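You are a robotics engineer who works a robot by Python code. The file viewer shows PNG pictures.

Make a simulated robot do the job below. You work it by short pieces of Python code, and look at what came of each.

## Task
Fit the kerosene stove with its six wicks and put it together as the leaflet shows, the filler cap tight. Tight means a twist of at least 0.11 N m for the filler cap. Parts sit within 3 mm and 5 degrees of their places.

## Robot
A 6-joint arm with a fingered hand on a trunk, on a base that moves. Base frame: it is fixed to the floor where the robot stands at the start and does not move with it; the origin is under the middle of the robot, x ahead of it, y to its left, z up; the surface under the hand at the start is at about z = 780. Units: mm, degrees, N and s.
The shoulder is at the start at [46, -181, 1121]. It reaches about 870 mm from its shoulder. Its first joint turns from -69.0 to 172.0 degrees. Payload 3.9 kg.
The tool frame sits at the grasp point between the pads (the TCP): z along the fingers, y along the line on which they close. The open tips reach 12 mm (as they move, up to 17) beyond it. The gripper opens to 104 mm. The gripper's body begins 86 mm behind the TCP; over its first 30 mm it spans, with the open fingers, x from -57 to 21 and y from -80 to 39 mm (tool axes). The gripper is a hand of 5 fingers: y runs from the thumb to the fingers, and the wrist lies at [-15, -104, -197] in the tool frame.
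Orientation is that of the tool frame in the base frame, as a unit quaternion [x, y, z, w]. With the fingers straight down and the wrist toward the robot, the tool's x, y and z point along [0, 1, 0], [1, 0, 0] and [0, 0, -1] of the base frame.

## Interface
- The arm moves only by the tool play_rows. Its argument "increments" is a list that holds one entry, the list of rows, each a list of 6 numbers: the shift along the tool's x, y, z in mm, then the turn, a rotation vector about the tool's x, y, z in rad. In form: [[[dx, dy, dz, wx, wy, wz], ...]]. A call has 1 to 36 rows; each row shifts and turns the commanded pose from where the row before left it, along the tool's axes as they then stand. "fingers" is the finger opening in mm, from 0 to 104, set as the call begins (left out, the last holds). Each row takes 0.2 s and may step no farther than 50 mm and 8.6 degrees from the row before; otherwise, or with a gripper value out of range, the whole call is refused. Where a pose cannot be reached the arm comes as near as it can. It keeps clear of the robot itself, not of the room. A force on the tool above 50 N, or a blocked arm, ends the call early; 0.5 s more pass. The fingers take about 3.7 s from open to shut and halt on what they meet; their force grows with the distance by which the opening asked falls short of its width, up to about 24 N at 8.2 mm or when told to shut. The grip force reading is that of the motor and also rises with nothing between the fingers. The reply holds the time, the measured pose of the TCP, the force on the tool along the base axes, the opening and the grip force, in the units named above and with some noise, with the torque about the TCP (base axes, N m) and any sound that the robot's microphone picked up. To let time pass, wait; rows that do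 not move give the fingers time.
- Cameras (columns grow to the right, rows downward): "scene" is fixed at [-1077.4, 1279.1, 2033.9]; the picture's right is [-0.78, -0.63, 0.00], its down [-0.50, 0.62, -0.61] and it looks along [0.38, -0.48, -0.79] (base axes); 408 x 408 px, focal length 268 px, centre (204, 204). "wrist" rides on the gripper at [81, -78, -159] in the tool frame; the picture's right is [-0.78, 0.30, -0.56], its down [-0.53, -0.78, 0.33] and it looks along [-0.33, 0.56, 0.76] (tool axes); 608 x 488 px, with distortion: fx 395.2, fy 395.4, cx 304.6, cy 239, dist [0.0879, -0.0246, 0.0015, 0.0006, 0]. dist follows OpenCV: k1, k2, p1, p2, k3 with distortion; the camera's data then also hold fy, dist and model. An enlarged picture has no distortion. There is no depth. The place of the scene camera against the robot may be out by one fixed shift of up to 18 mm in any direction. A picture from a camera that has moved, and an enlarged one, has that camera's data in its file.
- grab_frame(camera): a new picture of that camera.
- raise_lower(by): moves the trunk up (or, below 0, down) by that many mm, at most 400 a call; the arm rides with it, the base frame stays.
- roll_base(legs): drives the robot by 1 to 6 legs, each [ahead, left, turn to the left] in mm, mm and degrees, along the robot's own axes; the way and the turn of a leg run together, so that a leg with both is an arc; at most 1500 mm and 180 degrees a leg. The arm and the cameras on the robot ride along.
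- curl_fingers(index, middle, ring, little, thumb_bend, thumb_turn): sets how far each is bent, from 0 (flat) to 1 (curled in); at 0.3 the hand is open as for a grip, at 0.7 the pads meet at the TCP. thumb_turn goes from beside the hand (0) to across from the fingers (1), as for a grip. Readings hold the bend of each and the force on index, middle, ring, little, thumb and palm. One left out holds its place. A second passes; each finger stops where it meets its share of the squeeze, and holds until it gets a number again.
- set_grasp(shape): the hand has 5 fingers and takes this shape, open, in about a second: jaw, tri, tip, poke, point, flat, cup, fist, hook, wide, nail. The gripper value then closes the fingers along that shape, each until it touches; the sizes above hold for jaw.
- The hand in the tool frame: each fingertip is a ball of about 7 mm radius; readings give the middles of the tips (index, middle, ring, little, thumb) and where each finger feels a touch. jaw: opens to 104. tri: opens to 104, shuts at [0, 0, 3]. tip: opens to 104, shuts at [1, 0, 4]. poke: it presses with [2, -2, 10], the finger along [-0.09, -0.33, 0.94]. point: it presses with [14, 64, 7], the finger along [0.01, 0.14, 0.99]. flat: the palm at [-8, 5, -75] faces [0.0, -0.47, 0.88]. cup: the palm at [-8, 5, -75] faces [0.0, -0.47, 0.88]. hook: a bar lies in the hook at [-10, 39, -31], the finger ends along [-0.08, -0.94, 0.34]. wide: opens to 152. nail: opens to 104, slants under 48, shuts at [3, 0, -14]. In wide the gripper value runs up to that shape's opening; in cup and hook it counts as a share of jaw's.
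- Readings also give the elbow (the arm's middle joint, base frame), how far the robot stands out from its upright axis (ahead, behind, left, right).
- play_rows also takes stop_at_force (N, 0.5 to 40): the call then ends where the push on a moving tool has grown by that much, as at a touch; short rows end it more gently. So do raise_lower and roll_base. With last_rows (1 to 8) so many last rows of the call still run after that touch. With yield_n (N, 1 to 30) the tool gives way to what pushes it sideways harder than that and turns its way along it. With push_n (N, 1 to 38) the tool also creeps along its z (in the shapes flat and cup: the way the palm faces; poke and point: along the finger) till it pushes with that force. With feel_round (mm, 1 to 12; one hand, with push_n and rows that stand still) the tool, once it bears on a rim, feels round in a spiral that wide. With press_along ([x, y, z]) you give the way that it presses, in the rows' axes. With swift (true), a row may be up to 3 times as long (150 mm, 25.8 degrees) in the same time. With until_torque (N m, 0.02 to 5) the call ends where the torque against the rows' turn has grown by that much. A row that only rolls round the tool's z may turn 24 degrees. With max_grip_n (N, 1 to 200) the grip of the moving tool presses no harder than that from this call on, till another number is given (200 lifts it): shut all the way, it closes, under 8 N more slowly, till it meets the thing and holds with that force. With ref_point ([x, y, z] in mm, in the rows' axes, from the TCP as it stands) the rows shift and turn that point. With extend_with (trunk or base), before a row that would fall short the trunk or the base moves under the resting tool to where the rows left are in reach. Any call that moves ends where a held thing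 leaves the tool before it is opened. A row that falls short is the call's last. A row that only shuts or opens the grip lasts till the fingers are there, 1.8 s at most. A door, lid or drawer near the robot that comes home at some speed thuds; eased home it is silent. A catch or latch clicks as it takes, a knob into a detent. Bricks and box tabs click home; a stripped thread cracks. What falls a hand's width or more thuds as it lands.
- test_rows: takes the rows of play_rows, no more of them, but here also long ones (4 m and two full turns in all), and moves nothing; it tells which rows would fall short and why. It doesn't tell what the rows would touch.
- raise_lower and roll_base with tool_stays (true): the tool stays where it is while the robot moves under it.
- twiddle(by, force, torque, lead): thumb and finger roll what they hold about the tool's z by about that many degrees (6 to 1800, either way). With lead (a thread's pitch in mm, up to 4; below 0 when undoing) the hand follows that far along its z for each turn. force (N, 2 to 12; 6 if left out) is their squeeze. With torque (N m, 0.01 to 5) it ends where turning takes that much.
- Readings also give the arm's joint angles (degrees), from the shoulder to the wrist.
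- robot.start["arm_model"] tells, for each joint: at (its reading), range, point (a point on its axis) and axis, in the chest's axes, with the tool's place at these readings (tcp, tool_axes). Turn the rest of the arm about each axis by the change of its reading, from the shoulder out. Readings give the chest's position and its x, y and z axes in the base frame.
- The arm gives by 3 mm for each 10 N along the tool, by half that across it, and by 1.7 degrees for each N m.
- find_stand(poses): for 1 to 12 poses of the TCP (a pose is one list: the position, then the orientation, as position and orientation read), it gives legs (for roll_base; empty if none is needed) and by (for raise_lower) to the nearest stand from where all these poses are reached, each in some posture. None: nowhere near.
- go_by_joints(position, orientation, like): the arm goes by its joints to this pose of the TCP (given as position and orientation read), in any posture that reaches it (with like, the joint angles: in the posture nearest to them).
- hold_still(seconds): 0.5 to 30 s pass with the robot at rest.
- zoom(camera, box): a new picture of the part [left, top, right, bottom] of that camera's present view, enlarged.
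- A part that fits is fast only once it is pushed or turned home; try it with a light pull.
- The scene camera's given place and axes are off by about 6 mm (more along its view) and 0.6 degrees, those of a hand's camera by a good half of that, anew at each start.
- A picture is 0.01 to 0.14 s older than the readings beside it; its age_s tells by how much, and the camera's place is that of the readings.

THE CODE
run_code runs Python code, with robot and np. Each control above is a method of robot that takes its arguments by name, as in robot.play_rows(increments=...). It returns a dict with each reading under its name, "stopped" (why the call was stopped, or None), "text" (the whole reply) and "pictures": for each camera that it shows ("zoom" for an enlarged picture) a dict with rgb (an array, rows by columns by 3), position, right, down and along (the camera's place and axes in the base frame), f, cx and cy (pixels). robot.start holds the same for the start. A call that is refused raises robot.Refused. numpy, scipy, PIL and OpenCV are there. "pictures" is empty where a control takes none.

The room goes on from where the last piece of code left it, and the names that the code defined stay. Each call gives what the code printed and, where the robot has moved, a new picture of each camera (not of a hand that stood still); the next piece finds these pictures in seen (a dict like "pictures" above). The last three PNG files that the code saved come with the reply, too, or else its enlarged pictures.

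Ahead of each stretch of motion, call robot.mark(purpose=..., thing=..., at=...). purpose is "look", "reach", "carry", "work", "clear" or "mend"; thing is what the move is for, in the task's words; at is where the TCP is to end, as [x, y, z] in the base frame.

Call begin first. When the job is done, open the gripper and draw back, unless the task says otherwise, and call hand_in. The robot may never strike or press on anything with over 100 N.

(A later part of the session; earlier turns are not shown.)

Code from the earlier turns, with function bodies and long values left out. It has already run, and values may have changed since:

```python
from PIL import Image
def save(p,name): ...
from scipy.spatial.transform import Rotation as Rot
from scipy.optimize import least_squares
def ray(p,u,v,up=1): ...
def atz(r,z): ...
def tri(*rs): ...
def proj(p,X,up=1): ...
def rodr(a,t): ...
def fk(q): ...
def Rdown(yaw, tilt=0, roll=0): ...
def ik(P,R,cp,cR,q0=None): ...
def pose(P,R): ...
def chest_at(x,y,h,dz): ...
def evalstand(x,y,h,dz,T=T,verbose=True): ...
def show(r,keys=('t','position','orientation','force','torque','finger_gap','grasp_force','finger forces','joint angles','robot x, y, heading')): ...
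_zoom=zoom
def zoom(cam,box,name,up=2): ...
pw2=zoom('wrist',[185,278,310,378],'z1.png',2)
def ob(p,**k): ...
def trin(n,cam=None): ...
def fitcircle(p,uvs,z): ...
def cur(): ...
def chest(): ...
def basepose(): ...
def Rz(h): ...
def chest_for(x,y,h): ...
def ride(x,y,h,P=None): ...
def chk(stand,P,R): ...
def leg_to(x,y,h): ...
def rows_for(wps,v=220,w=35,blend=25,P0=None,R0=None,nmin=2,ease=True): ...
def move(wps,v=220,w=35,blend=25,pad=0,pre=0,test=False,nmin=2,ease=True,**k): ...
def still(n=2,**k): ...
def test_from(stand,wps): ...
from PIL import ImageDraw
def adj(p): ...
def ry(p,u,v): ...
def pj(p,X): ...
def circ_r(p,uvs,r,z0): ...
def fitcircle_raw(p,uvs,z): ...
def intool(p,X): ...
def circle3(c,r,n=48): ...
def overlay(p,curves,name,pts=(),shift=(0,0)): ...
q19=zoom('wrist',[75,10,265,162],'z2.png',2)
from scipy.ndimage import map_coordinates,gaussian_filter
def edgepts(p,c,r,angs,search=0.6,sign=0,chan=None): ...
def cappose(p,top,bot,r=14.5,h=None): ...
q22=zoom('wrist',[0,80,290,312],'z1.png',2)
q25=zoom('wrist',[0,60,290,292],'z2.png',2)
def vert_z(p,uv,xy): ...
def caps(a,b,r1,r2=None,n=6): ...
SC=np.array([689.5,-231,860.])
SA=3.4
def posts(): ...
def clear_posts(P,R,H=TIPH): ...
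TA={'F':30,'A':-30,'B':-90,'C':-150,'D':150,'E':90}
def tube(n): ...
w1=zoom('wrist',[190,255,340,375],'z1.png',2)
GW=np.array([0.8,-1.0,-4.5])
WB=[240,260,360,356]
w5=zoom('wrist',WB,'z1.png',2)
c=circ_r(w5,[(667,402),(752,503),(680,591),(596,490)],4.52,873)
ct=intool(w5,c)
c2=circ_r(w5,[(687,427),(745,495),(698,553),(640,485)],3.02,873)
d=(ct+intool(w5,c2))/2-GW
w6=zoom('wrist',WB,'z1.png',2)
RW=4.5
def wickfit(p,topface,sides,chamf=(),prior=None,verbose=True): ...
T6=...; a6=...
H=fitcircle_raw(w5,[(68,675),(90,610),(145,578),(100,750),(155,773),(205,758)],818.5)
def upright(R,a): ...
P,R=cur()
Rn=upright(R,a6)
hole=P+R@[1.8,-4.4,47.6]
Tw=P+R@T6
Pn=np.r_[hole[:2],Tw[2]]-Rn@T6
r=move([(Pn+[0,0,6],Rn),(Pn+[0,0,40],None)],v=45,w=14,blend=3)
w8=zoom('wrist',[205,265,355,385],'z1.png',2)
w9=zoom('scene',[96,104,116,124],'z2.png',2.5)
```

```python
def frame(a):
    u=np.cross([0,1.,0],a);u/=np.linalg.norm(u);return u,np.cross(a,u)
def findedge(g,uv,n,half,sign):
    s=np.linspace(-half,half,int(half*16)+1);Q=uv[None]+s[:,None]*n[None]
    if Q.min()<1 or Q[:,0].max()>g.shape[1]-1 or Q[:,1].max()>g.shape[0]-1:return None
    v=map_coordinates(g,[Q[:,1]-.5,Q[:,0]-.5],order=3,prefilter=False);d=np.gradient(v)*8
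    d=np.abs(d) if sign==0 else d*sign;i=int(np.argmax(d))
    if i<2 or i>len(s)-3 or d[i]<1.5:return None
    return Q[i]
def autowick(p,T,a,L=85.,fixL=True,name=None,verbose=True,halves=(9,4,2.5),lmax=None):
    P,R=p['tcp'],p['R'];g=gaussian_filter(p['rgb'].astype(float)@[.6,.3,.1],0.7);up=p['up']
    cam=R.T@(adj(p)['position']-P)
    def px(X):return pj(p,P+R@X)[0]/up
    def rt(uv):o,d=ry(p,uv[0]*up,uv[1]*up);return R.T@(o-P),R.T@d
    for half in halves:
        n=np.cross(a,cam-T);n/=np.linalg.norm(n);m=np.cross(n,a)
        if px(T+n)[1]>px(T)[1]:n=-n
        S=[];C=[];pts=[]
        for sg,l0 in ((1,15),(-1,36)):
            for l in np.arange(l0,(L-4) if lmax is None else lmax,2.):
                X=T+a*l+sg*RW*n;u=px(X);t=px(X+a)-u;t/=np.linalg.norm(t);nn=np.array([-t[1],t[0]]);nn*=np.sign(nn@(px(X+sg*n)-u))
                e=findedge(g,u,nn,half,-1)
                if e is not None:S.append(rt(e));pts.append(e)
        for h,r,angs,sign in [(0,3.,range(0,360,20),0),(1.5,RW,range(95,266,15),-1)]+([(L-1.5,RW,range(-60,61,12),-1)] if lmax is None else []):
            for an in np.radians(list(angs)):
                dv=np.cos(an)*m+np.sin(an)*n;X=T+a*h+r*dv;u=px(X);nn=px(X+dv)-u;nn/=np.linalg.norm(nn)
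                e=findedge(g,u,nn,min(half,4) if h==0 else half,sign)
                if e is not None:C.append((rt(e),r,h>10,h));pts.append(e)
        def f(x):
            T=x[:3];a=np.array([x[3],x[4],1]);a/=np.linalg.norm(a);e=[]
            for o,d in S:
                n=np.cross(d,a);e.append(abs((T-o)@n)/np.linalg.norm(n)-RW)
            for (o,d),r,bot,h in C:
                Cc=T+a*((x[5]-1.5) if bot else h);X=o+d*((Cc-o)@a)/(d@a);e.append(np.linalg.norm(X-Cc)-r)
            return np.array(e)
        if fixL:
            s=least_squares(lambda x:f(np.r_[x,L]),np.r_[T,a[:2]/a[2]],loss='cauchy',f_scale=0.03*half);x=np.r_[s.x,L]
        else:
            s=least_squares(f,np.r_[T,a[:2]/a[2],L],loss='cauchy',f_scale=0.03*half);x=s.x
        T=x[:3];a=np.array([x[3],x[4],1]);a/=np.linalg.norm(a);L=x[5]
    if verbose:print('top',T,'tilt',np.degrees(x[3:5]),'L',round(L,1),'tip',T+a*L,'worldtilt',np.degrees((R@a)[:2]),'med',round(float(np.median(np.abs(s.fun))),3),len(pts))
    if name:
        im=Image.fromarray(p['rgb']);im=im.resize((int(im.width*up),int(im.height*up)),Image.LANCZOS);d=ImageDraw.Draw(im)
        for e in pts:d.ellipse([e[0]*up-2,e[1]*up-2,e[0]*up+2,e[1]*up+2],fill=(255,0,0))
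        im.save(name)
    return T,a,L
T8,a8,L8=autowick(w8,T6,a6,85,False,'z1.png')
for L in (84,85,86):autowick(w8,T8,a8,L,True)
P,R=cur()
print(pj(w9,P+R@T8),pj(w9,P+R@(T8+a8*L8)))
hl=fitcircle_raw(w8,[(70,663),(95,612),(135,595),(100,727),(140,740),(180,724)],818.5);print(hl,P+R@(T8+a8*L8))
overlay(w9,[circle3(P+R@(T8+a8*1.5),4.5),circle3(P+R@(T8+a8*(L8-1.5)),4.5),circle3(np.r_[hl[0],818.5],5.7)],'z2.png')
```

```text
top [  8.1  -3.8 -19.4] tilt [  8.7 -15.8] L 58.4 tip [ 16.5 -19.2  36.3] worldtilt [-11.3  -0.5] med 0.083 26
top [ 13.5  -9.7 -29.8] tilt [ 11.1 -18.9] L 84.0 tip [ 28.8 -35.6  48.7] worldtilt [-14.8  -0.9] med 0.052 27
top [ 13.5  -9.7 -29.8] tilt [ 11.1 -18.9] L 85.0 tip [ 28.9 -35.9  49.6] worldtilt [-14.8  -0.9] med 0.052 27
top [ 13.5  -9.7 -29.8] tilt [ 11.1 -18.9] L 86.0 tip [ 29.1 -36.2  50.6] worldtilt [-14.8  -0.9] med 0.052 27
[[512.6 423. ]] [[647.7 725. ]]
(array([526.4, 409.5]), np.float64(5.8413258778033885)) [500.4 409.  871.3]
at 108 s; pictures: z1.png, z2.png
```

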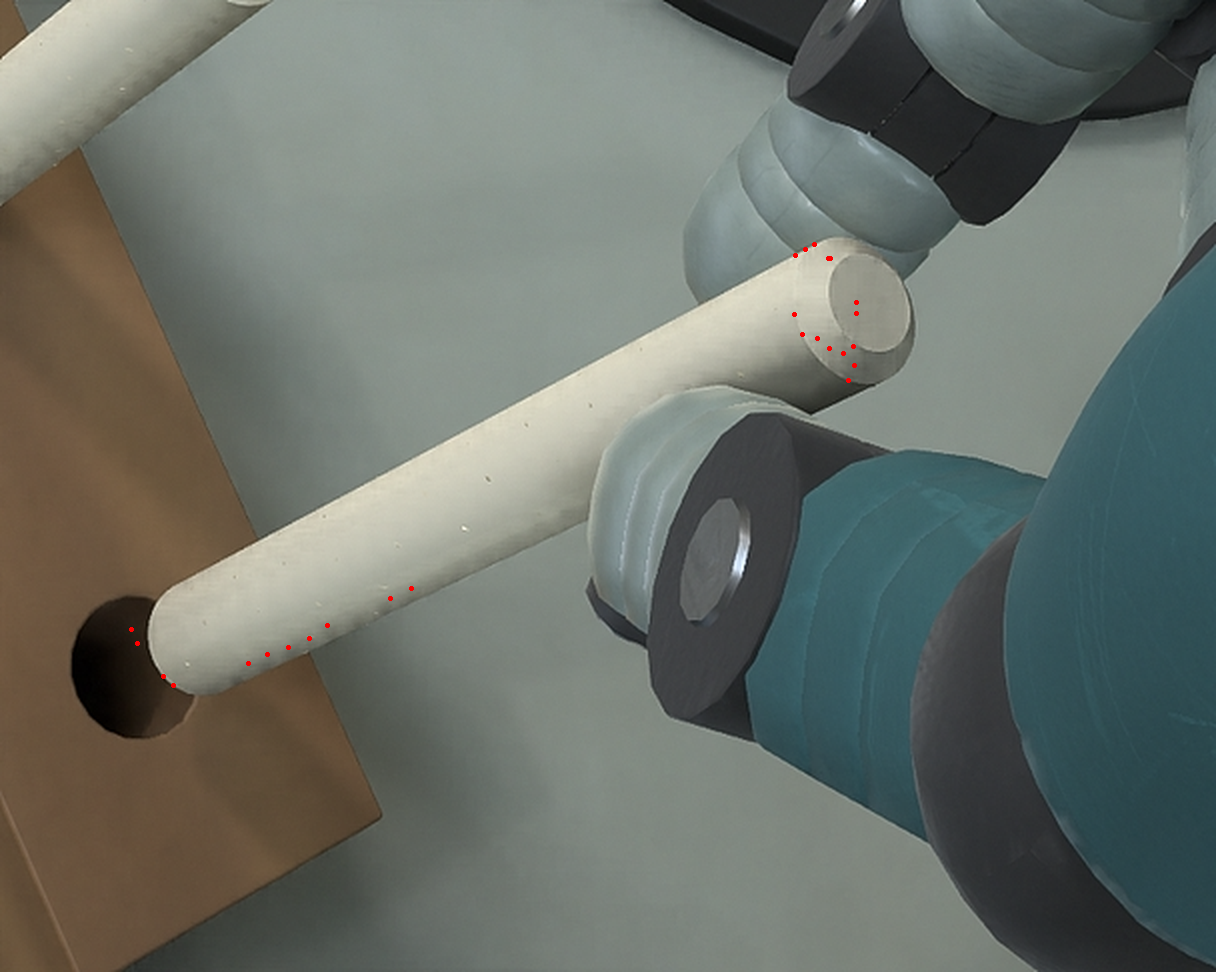

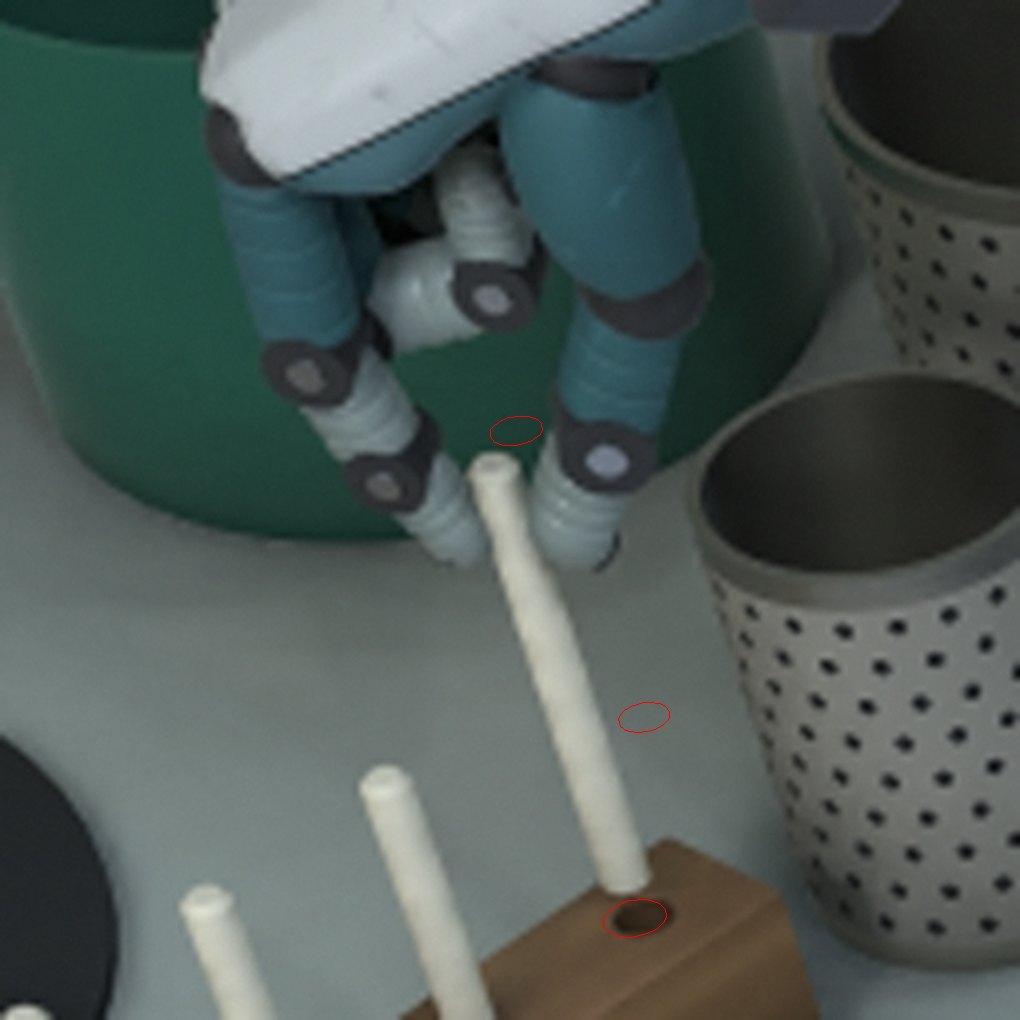

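```python
def findedge(G,uv,n,half,sign=0,thr=2.0):
    s=np.linspace(-half,half,int(half*16)+1);Q=uv[None]+s[:,None]*n[None]
    if Q.min()<1 or Q[:,0].max()>G.shape[1]-1 or Q[:,1].max()>G.shape[0]-1:return None
    d=np.sqrt(sum(np.gradient(map_coordinates(G[:,:,k],[Q[:,1]-.5,Q[:,0]-.5],order=3,prefilter=False))**2 for k in range(3)))*8
    i=int(np.argmax(d))
    if i<2 or i>len(s)-3 or d[i]<thr:return None
    return Q[i]
def blur(p): return gaussian_filter(p['rgb'].astype(float),(0.7,0.7,0))
def markpts(p,pts,name):
    up=p['up'];im=Image.fromarray(p['rgb']);im=im.resize((int(im.width*up),int(im.height*up)),Image.LANCZOS);d=ImageDraw.Draw(im)
    for e in pts:d.ellipse([e[0]*up-1.5,e[1]*up-1.5,e[0]*up+1.5,e[1]*up+1.5],fill=(255,0,0))
    im.save(name)
PTS=[]
def autowick(p,T,a,L=85.,fixL=True,name=None,verbose=True,halves=(8,4,2.5),lmax=None,zw=0.15):
    P,R=p['tcp'],p['R'];g=blur(p);up=p['up'];z0=T[2]
    cam=R.T@(adj(p)['position']-P)
    def px(X):return pj(p,P+R@X)[0]/up
    def rt(uv):o,d=ry(p,uv[0]*up,uv[1]*up);return R.T@(o-P),R.T@d
    for half in halves:
        n=np.cross(a,cam-T);n/=np.linalg.norm(n);m=np.cross(n,a)
        if px(T+n)[1]>px(T)[1]:n=-n
        S=[];C=[];pts=[]
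        for sg,l0 in ((1,4),(-1,36)):
            for l in np.arange(l0,(L-4) if lmax is None else lmax,2.):
                X=T+a*l+sg*RW*n;u=px(X);t=px(X+a)-u;t/=np.linalg.norm(t);nn=np.array([-t[1],t[0]]);nn*=np.sign(nn@(px(X+sg*n)-u))
                e=findedge(g,u,nn,half)
                if e is not None:S.append((rt(e),sg));pts.append(e)
        for h,r,angs in [(0,3.,range(-100,101,20)),(1.5,RW,list(range(95,145,10))+list(range(225,266,10)))]+([(L-1.5,RW,range(-72,73,12))] if lmax is None else []):
            for an in np.radians(list(angs)):
                dv=np.cos(an)*m+np.sin(an)*n;X=T+a*h+r*dv;u=px(X);nn=px(X+dv)-u;nn/=np.linalg.norm(nn)
                e=findedge(g,u,nn,half)
                if e is not None:C.append((rt(e),r,h>10,h));pts.append(e)
        a0=a.copy()
        def f(x):
            T=x[:3];a=np.array([x[3],x[4],1]);a/=np.linalg.norm(a);e=[]
            for (o,d),sg in S:
                k=np.cross(d,a);k*=np.sign(k@n)/np.linalg.norm(k);e.append(sg*((o-T)@k)-RW)
            for (o,d),r,bot,h in C:
                Cc=T+a*((x[5]-1.5) if bot else h);X=o+d*((Cc-o)@a)/(d@a);e.append(np.linalg.norm(X-Cc)-r)
            e=np.array(e);c=0.03*half;e=np.sign(e)*c*np.sqrt(2*(np.sqrt(1+(e/c)**2)-1)) if half>3 else np.sign(e)*c*np.sqrt(np.log1p((e/c)**2))
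            return np.r_[e,(T[2]-z0)*zw]
        if fixL:
            s=least_squares(lambda x:f(np.r_[x,L]),np.r_[T,a[:2]/a[2]]);x=np.r_[s.x,L]
        else:
            s=least_squares(f,np.r_[T,a[:2]/a[2],L]);x=s.x
        T=x[:3];a=np.array([x[3],x[4],1]);a/=np.linalg.norm(a);L=x[5]
    if verbose:print('top',T,'tilt',np.degrees(x[3:5]),'L',round(L,1),'tip',T+a*L,'worldtilt',np.degrees((R@a)[:2]),'med',round(float(np.median(np.abs(s.fun))),3),len(pts))
    PTS[:]=pts
    if name:markpts(p,pts,name)
    return T,a,L
Tm,am=wickfit(w8,[(860,253),(910,310),(880,353),(829,292)],[(810,247),(700,303),(450,437),(258,540),(180,583),(870,385),(580,523),(450,586),(312,652),(230,688)],[(842,237),(914,325),(865,385),(794,298)])
T8,a8,L8=autowick(w8,Tm,am,85,True,'z1.png')
autowick(w8,T8,a8,85,False)
for L in (84,86,88):autowick(w8,T8,a8,L,True)
print(hl,P+R@(T8+a8*L8))
overlay(w9,[circle3(P+R@(T8+a8*1.5),4.5),circle3(P+R@(T8+a8*(L8-1.5)),4.5),circle3(np.r_[hl[0],818.5],5.7)],'z2.png')
```

```text
top [  0.8   2.1 -11.1] tilt [ 0.5 -6.7] at50 [ 1.3 -4.2 43.5] rms 0.068
top [  0.4   2.5 -10.4] tilt [ 0.9 -7.1] L 85.0 tip [ 1.7 -8.  74. ] worldtilt [-0.3 -0.1] med 0.032 94
top [  0.5   2.4 -10.5] tilt [-0.3 -5.7] L 89.9 tip [ 0.  -6.4 79. ] worldtilt [1.5 0. ] med 0.01 101
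top [ 0.2  2.7 -9.9] tilt [ 1.2 -7.5] L 84.0 tip [ 1.9 -8.2 73.4] worldtilt [-0.8 -0.2] med 0.031 92
top [  0.3   2.6 -10.1] tilt [ 0.7 -6.8] L 86.0 tip [ 1.3 -7.6 75.3] worldtilt [ 0.  -0.1] med 0.021 94
top [  0.4   2.5 -10.3] tilt [ 0.2 -6.2] L 88.0 tip [ 0.6 -7.  77.2] worldtilt [ 0.8 -0. ] med 0.013 97
(array([526.4, 409.5]), np.float64(5.8413258778033885)) [522.1 409.  835.5]
at 108 s; pictures: z1.png, z2.png
```

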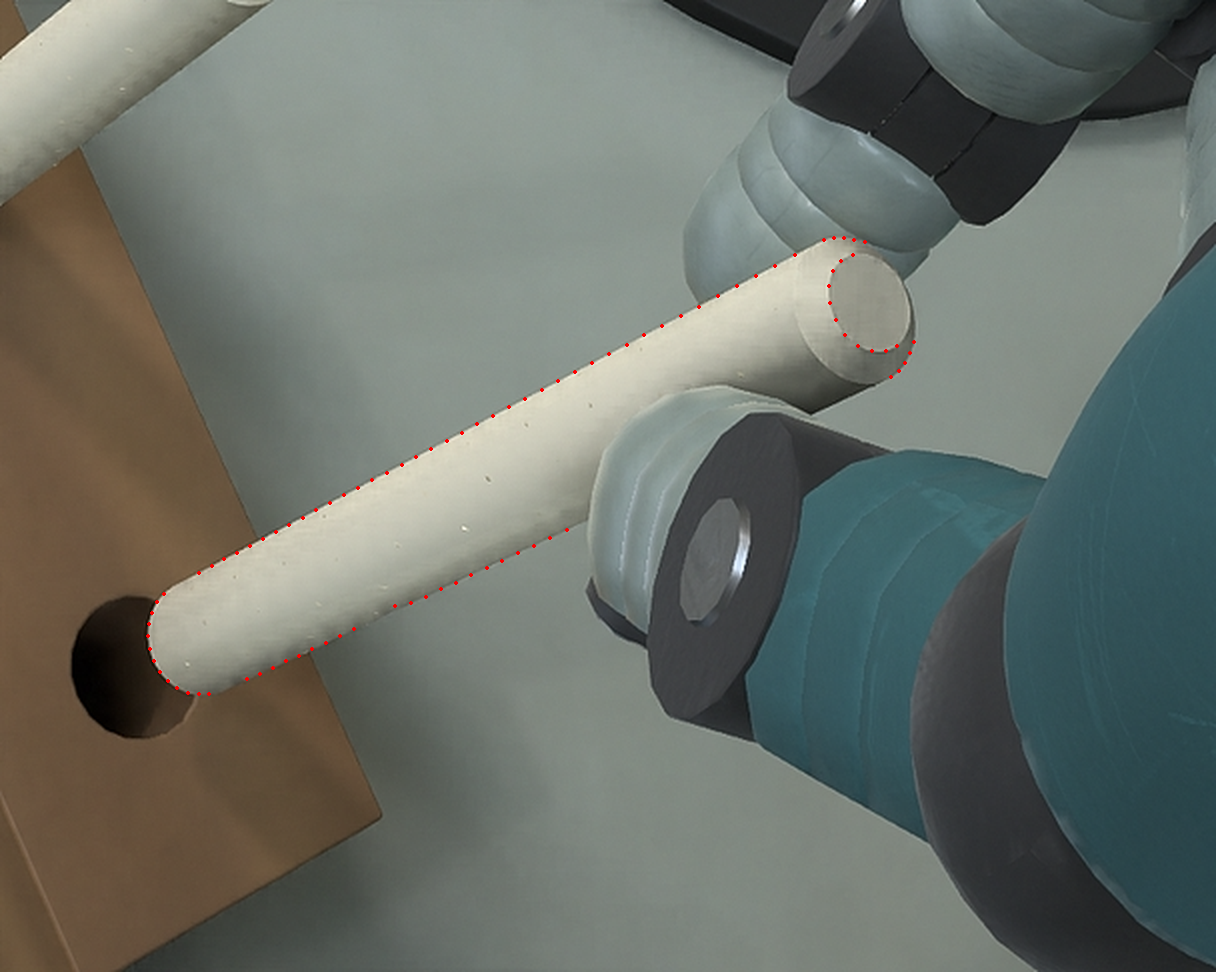

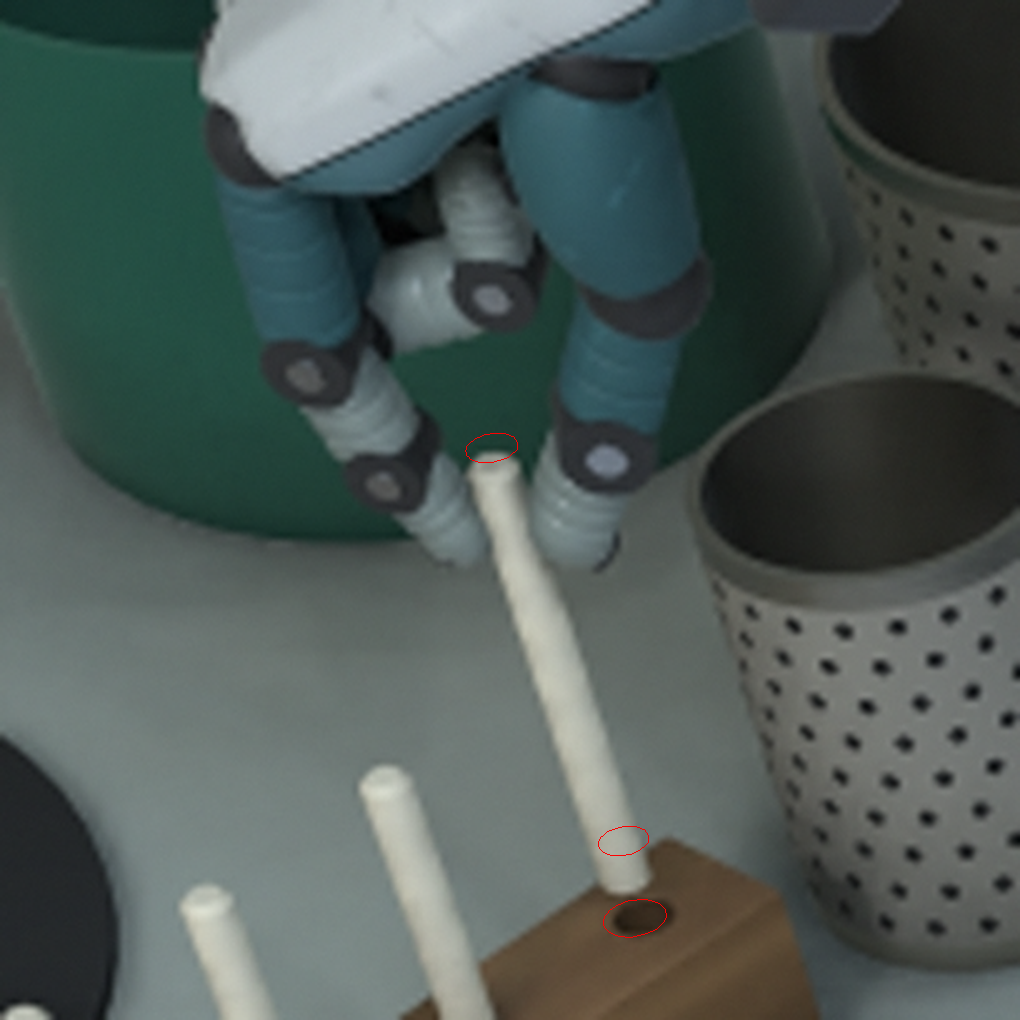

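```python
WL=90.
Tk,ak,_=autowick(w8,T8,a8,WL,True)
def back(stand,P,R):
    b=basepose();D=Rz(b[2]-stand[2]);return D@(np.array(P,float)-[stand[0],stand[1],0])+[b[0],b[1],0],D@R
def yaw_of(R): return np.degrees(np.arctan2(R[1,1],R[0,1]))
STOVE=(60,0,3);SC[2]=862
def wick_pose(tip,yaw):
    R=upright(Rdown(yaw),ak);return np.array(tip)-R@(Tk+ak*WL),R
Ph,Rh=wick_pose(tube('D')+[0,0,146],8)
P,R=cur();wps=[(P+[0,0,80],None),back(STOVE,Ph,Rh)]
t=move(wps,test=True)
if 'every row' in t['text']:
    r=move(wps,v=170)
    r=show(robot.roll_base(legs=[leg_to(*STOVE)]))
    s1=zoom('wrist',[100,215,350,415],'z1.png',2)
    s2=zoom('scene',[130,40,185,95],'z2.png',2.5)
```

```text
top [ 0.2  2.7 -9.9] tilt [ 1.2 -7.6] L 90.0 tip [ 2.1 -9.1 79.3] worldtilt [-0.9 -0.2] med 0.033 90
7 every row is in reach
fingertips at the last pose, as now bent (base frame): [[593.0, 437.0, 1084.0], [586.0, 417.0, 1145.0], [597.0, 403.0, 1151.0], [605.0, 394.0, 1156.0], [582.0, 422.0, 1083.0]]
stopped: None | t=110.4 position=[590.0, 429.3, 1086.5] orientation=[0.337, 0.939, 0.06, 0.033] force=[-0.1, 0.1, -0.4] torque=[0.01, 0.0, 0.02] finger_gap=6.6 grasp_force=7.0 finger forces=[6.1, 0.0, 0.0, 0.1, 6.2, 0.1] joint angles=[38.1, 3.4, 0.0, 105.3, 5.6, -97.9, -3.1] robot x, y, heading=[13.7, 186.4, 45.6]
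   extra: {'touch': [[1.5, 5.6, 2.9], None, None, None, [0.0, -2.8, 2.6]], "joints allow a turn about the tool's z of": [100.0, -70.0]}
stopped: None | t=113.2 position=[648.3, -208.6, 1085.6] orientation=[0.655, 0.753, 0.043, 0.053] force=[-0.1, -0.6, 0.0] torque=[0.0, 0.04, -0.02] finger_gap=6.6 grasp_force=7.5 finger forces=[6.1, 0.1, 0.0, 0.0, 6.0, 0.0] joint angles=[37.9, 3.5, 0.0, 105.4, 5.7, -97.9, -3.0] robot x, y, heading=[57.0, 0.9, 3.3]
   extra: {'touch': [[1.3, 5.4, 2.5], None, None, None, [-0.2, -3.2, 2.8]]}
at 113 s; pictures: scene, wrist, z1.png, z2.png
```

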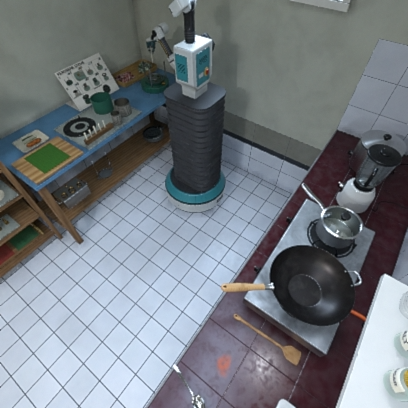

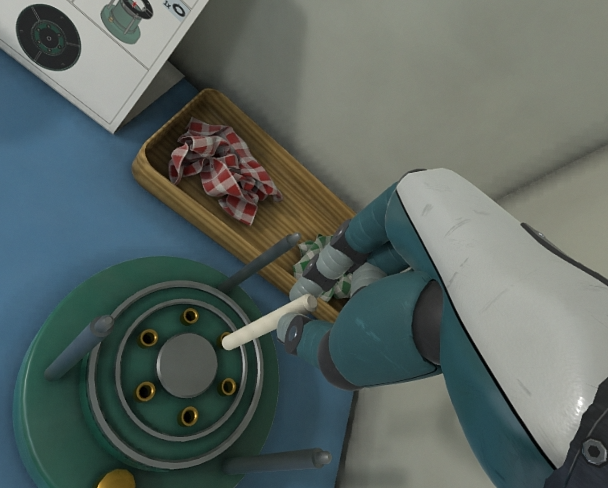

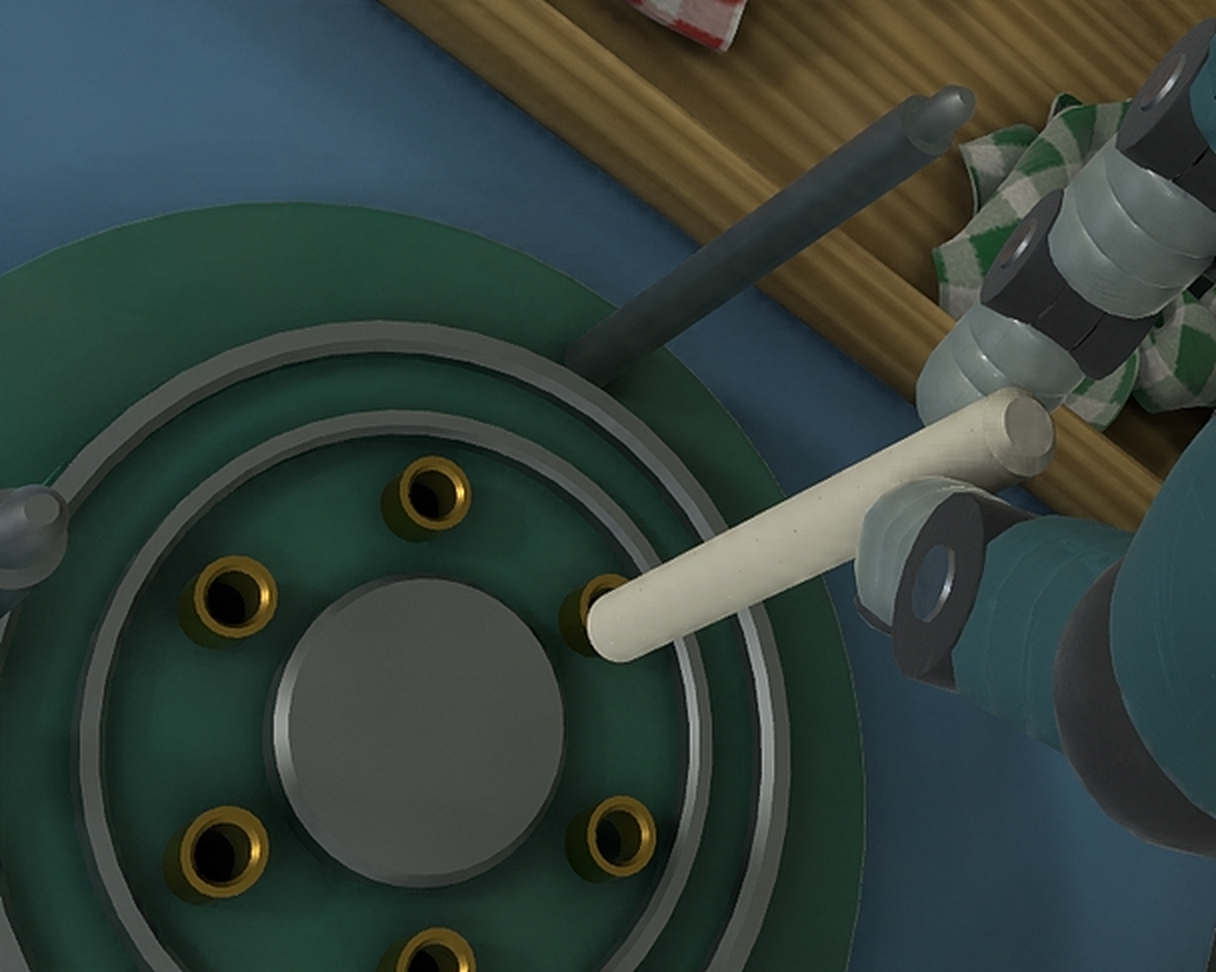

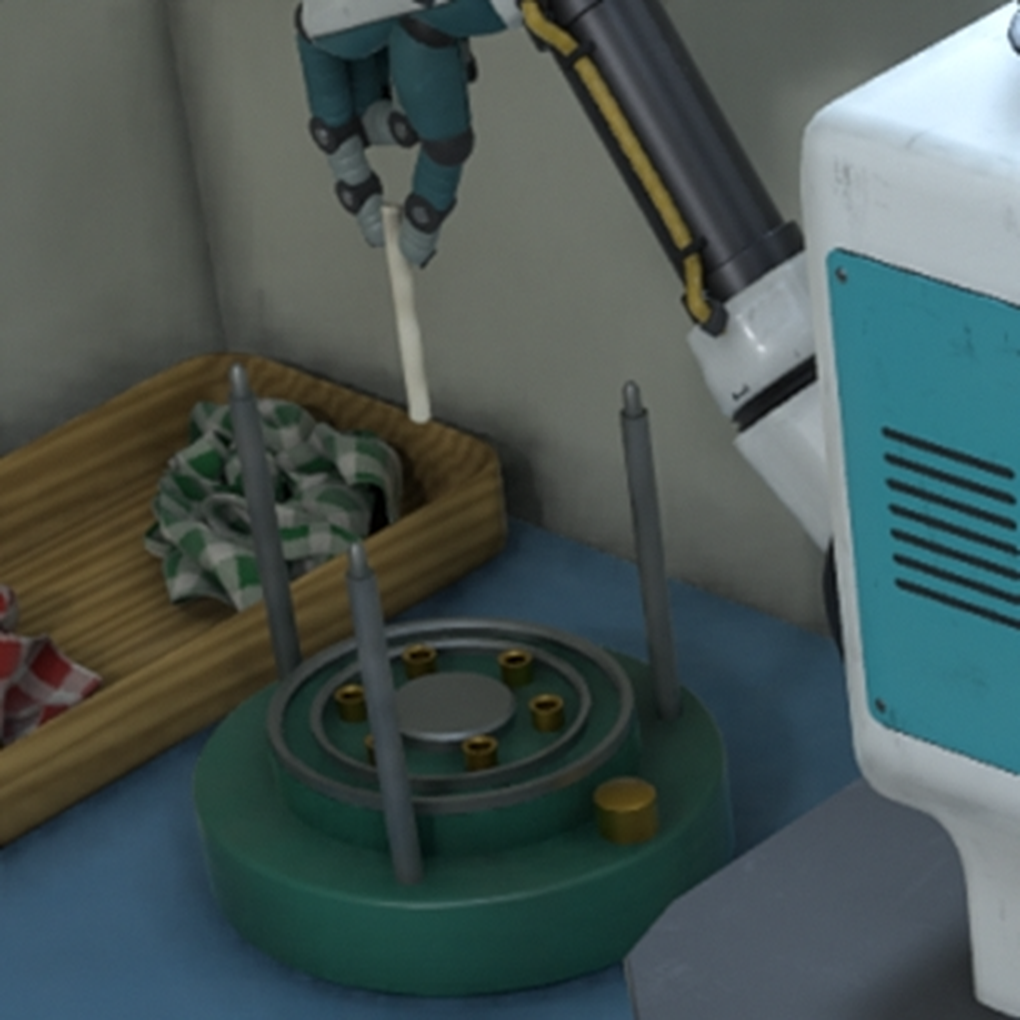

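```python
RT=45.6
def autostove(p,c,ang,skip=(),name=None,verbose=True,extra=()):
    g=blur(p);up=p['up'];c=np.array(c,float)
    gold=gaussian_filter(np.clip((g[:,:,0]-g[:,:,2])/(g.sum(2)+30)-0.15,0,1)*np.clip(g[:,:,0]/80,0,1)**2,1.5)
    names=[n for n in TA if n not in skip]
    def tb(c,ang,n):a=np.radians(ang+TA[n]);return c+RT*np.array([np.cos(a),np.sin(a),0])
    ring=np.vstack([circle3(tb(c,ang,n),6.8,24) for n in names]);best=(-1,)
    for dx in np.arange(-9,9.1,.75):
        for dy in np.arange(-9,9.1,.75):
            uv=pj(p,ring+[dx,dy,0])/up;v=map_coordinates(gold,[uv[:,1]-.5,uv[:,0]-.5],order=1).sum()
            if v>best[0]:best=(v,dx,dy)
    c=c+[best[1],best[2],0]
    for hm in (1.0,0.6,0.45):
        E=[];pts=[]
        for n in names:
            t=tb(c,ang,n)
            for a in np.radians(np.arange(0,360,12)):
                dv=np.array([np.cos(a),np.sin(a),0]);u=pj(p,t+7.7*dv)[0]/up;nn=pj(p,t+8.7*dv)[0]/up-u;sc=np.linalg.norm(nn)
                e=findedge(g,u,nn/sc,max(2,hm*sc))
                if e is None:continue
                i=e-nn*0.6
                if map_coordinates(gold,[[i[1]-.5],[i[0]-.5]],order=1)[0]<0.03:continue
                E.append((n,ry(p,*(e*up))));pts.append(e)
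        def f(x):return np.array([np.linalg.norm(atz(r,x[2])-tb(x[:3],x[3],n))-x[4] for n,r in E])
        s=least_squares(f,np.r_[c,ang,7.7],loss='soft_l1',f_scale=0.1);c=s.x[:3];ang=s.x[3]
    if verbose:print('stove',c,'ang',round(ang,2),'r',round(s.x[4],2),'med',round(float(np.median(np.abs(s.fun))),3),{n:sum(e[0]==n for e in E) for n in names})
    if name:markpts(p,pts+list(extra),name)
    return c,ang
def tube(n): a=np.radians(SA+TA[n]);return SC+RT*np.array([np.cos(a),np.sin(a),0])
def wristpix(X):
    P,R=cur();w=seen_w();return proj(w,X)
def seen_w(): return robot.grab_frame(camera='wrist')['pictures']['wrist']
def zoom_on(X,name,margin=14,minw=100):
    uv=wristpix(X);lo=np.maximum(uv.min(0)-margin,0);hi=np.minimum(uv.max(0)+margin,[608,488]);c=(lo+hi)/2
    w=max(hi[0]-lo[0],(hi[1]-lo[1])*1.25,minw);w=min(w,606);h=w/1.25
    l=np.clip(c[0]-w/2,0,608-w);t=np.clip(c[1]-h/2,0,488-h)
    return zoom('wrist',[int(l),int(t),int(l+w),int(t+h)],name,2)
HB=[205,265,355,385]
Tk,ak=np.array([0.5,2.4,-10.5]),np.array([-0.005,-0.099,1]);ak/=np.linalg.norm(ak)
s3=zoom('wrist',HB,'z1.png',2);Tk,ak,_=autowick(s3,Tk,ak,WL,True,'z1.png')
s4=zoom_on([tube(n) for n in TA],'z2.png',22);SC,SA=autostove(s4,SC,SA,name='z2.png')
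for p in (pw2,q19,q22,q25):autostove(p,[689,-231,861],3.7)
print([atz(ry(s1,*u),SC[2]+123) for u in [(41,510),(965,99)]],posts())
```

```text
top [  0.3   2.4 -10.6] tilt [ 0.1 -4.7] L 90.0 tip [ 0.4 -4.9 79.1] worldtilt [ 3.2 -0.8] med 0.078 35
stove [ 691.8 -231.3  862. ] ang 3.1 r 7.72 med 0.03 {'F': 30, 'A': 12, 'B': 30, 'C': 30, 'D': 30, 'E': 30}
stove [ 689.8 -229.   862.9] ang 3.74 r 7.71 med 0.034 {'F': 30, 'A': 30, 'B': 30, 'C': 30, 'D': 30, 'E': 30}
stove [ 687.5 -230.9  862.2] ang 3.81 r 7.72 med 0.036 {'F': 11, 'A': 30, 'B': 30, 'C': 30, 'D': 30, 'E': 14}
stove [ 688.4 -232.   861.7] ang 3.81 r 7.71 med 0.026 {'F': 0, 'A': 30, 'B': 30, 'C': 30, 'D': 30, 'E': 21}
stove [ 687.3 -232.4  860.2] ang 3.79 r 7.71 med 0.023 {'F': 0, 'A': 23, 'B': 30, 'C': 30, 'D': 30, 'E': 21}
[array([ 634.1, -144.4,  985. ]), array([ 793.7, -225.5,  985. ])] [array([ 635.6, -145. ]), array([ 794.7, -225.7]), array([ 645.2, -323.2])]
at 113 s; pictures: z1.png, z2.png
```

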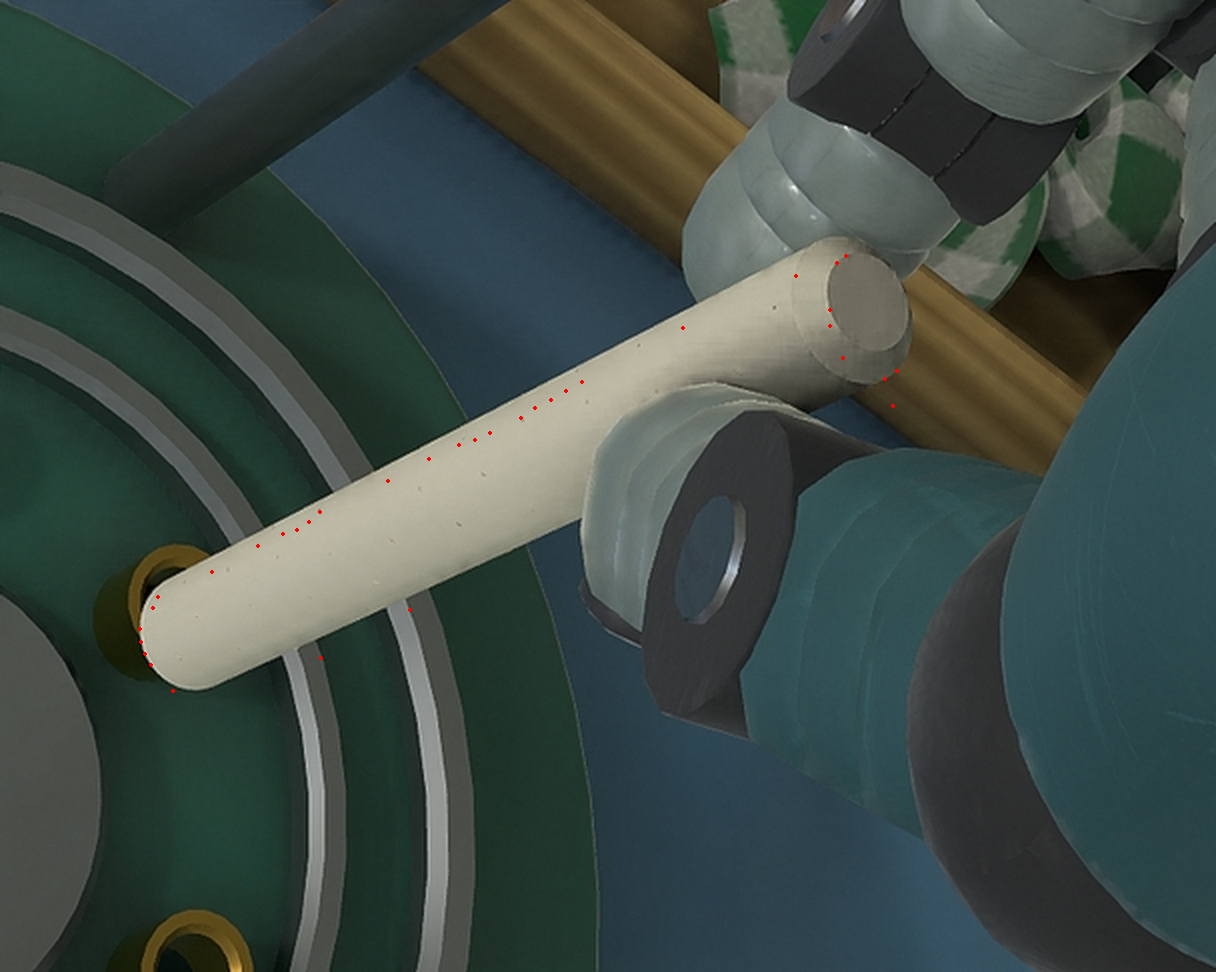

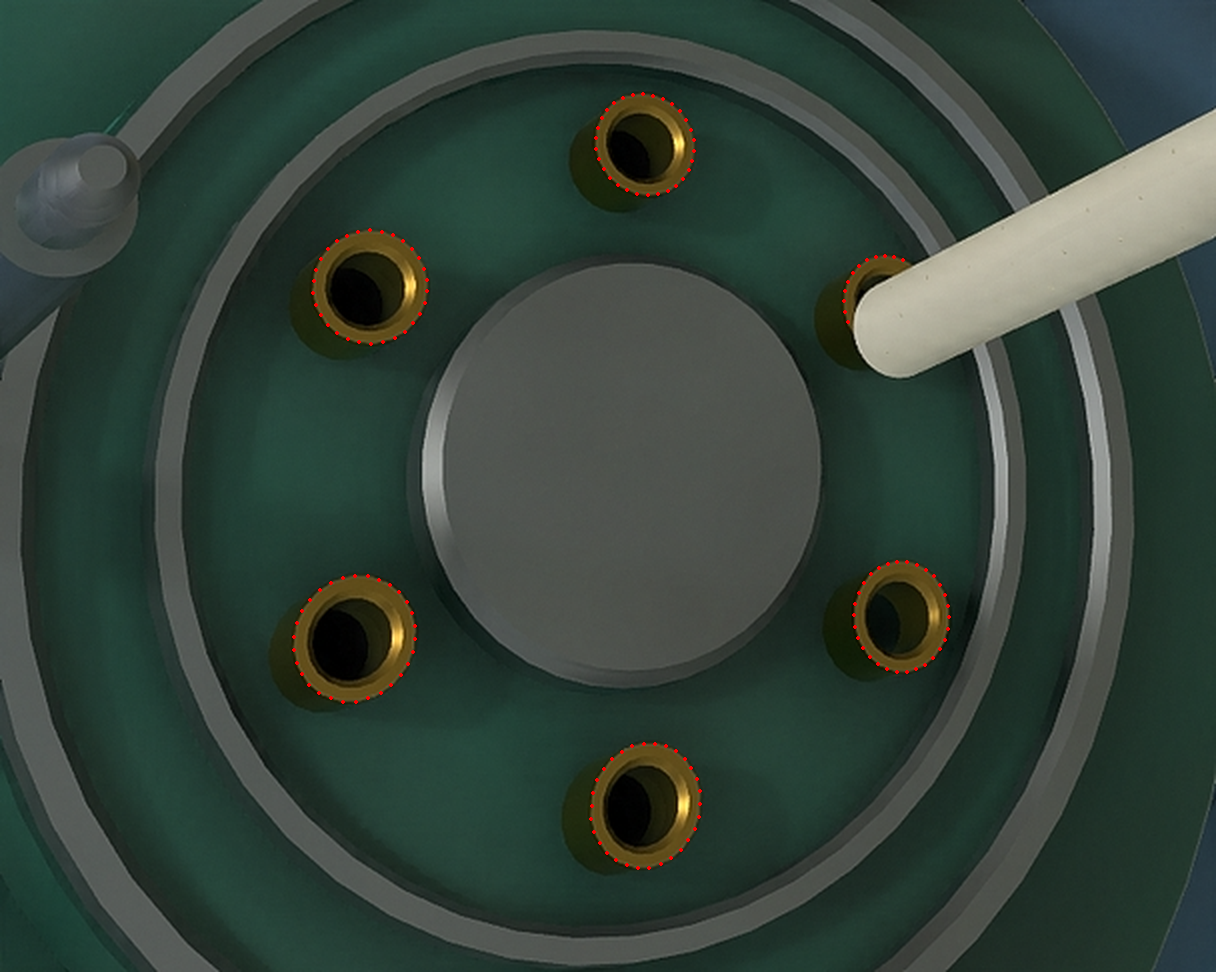

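```python
allw=[(k,v) for k,v in list(globals().items()) if isinstance(v,dict) and v.get('cam')=='wrist' and len(k)>1]
seenp=set();CT=[];CR=[]
for k,p in allw:
    key=tuple(p['position'])
    if key in seenp:continue
    seenp.add(key);ct=p['R'].T@(p['position']-p['tcp']);CT.append(ct);CR.append(p['R'].T@np.array([p['right'],p['down'],p['along']]).T);print(k,ct)
CT0=np.median(CT,0);CR0=Rot.from_matrix(CR).mean().as_matrix();print(CT0,np.std(CT,0))
```

```text
pw0 [  83.3  -78.4 -157.3]
pw2 [  82.8  -78.2 -158.1]
q1 [  82.8  -77.3 -158.6]
q4 [  82.5  -77.5 -158.3]
q9 [  82.5  -77.5 -158.4]
q13 [  82.   -78.8 -157.3]
q14 [  81.8  -80.  -158.2]
q17 [  81.7  -78.8 -159.1]
q21 [  82.4  -79.3 -159. ]
q24 [  81.8  -78.4 -159. ]
q26 [  81.6  -79.7 -157.5]
q28 [  82.3  -78.9 -156.6]
q30 [  81.3  -78.4 -158.4]
qa [  82.2  -78.9 -159.1]
q34 [  81.2  -78.1 -158.7]
q35 [  82.7  -79.8 -158.4]
q37 [  81.9  -78.1 -157.2]
w1 [  82.1  -80.6 -157.8]
w5 [  81.7  -76.2 -157.7]
w6 [  81.5  -78.4 -155.8]
w8 [  81.6  -79.  -159.8]
s1 [  81.2  -77.4 -159. ]
[  81.9  -78.4 -158.3] [0.6 1.  0.9]
at 113 s; pictures: none, as the robot has not moved
```

```python
CT0=np.mean(CT,0)
def zoom(cam,box,name,up=2):
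    p=_zoom(cam,box,name,up);P,R=cur()
    p['cam']=cam;p['up']=up;p['tcp']=P;p['R']=R
    if cam=='wrist':
        p['rawpos']=p['position'];p['position']=P+R@CT0;p['right'],p['down'],p['along']=(R@CR0).T
    return p
Tk,ak=np.array([0.9,2.9,-8.9]),np.array([0.0,-0.099,1]);ak/=np.linalg.norm(ak)
s3=zoom('wrist',HB,'z1.png',2);Tk,ak,_=autowick(s3,Tk,ak,WL,True,'z1.png',halves=(12,8,4,2.5));autowick(s3,Tk,ak,WL,False)
s4=zoom_on([tube(n) for n in TA],'z2.png',22);SC,SA=autostove(s4,SC,SA)
if len(PTS)>85:
    Pt,Rt=wick_pose(tube('D')+[0,0,10],8)
    robot.mark(purpose='carry',thing='wick',at=[float(Pt[0]),float(Pt[1]),875])
    r=move([(Pt,Rt)],v=130,pad=1)
    s5=zoom('wrist',HB,'z1.png',2);Tk,ak,_=autowick(s5,Tk,ak,WL,True,'z1.png')
    s6=zoom_on([tube(n) for n in TA],'z2.png',22);SC,SA=autostove(s6,SC,SA,name='z2.png')
    P,R=cur();print('tip-tube',P+R@(Tk+ak*WL)-tube('D'))
    s7=zoom('scene',[140,58,168,86],'z3.png',2.5)
```

```text
top [ 1.4  3.1 -9. ] tilt [ 0.2 -5.5] L 90.0 tip [ 1.7 -5.5 80.6] worldtilt [ 2.4 -0.9] med 0.011 100
top [ 1.4  3.1 -8.9] tilt [ 0.3 -5.7] L 89.3 tip [ 1.9 -5.7 80. ] worldtilt [ 2.2 -0.7] med 0.009 100
stove [ 690.6 -230.7  861. ] ang 3.1 r 7.71 med 0.021 {'F': 30, 'A': 12, 'B': 30, 'C': 30, 'D': 30, 'E': 30}
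stopped: None | t=115.7 position=[648.6, -212.0, 954.5] orientation=[0.656, 0.753, 0.033, 0.034] force=[-1.1, 0.0, 0.5] torque=[0.04, 0.02, 0.0] finger_gap=5.1 grasp_force=7.2 finger forces=[5.9, 0.1, 0.1, 0.0, 6.0, 0.1] joint angles=[25.8, 4.6, 0.0, 97.5, 7.3, -80.1, -3.7] robot x, y, heading=[57.0, 0.9, 3.3]
   extra: {'touch': [[0.3, 5.3, 3.9], None, None, None, [0.9, -3.7, 4.0]], "joints allow a turn about the tool's z of": [150.0, -110.0]}
top [ 1.6  1.9 -8.5] tilt [ 1.  -3.6] L 90.0 tip [ 3.2 -3.8 81.3] worldtilt [1.7 0.8] med 0.017 58
stove [ 690.9 -229.6  861.2] ang 2.97 r 7.71 med 0.021 {'F': 30, 'A': 0, 'B': 0, 'C': 30, 'D': 25, 'E': 30}
tip-tube [ 1.8 -0.  12.1]
at 116 s; pictures: scene, wrist, z1.png, z2.png, z3.png
```

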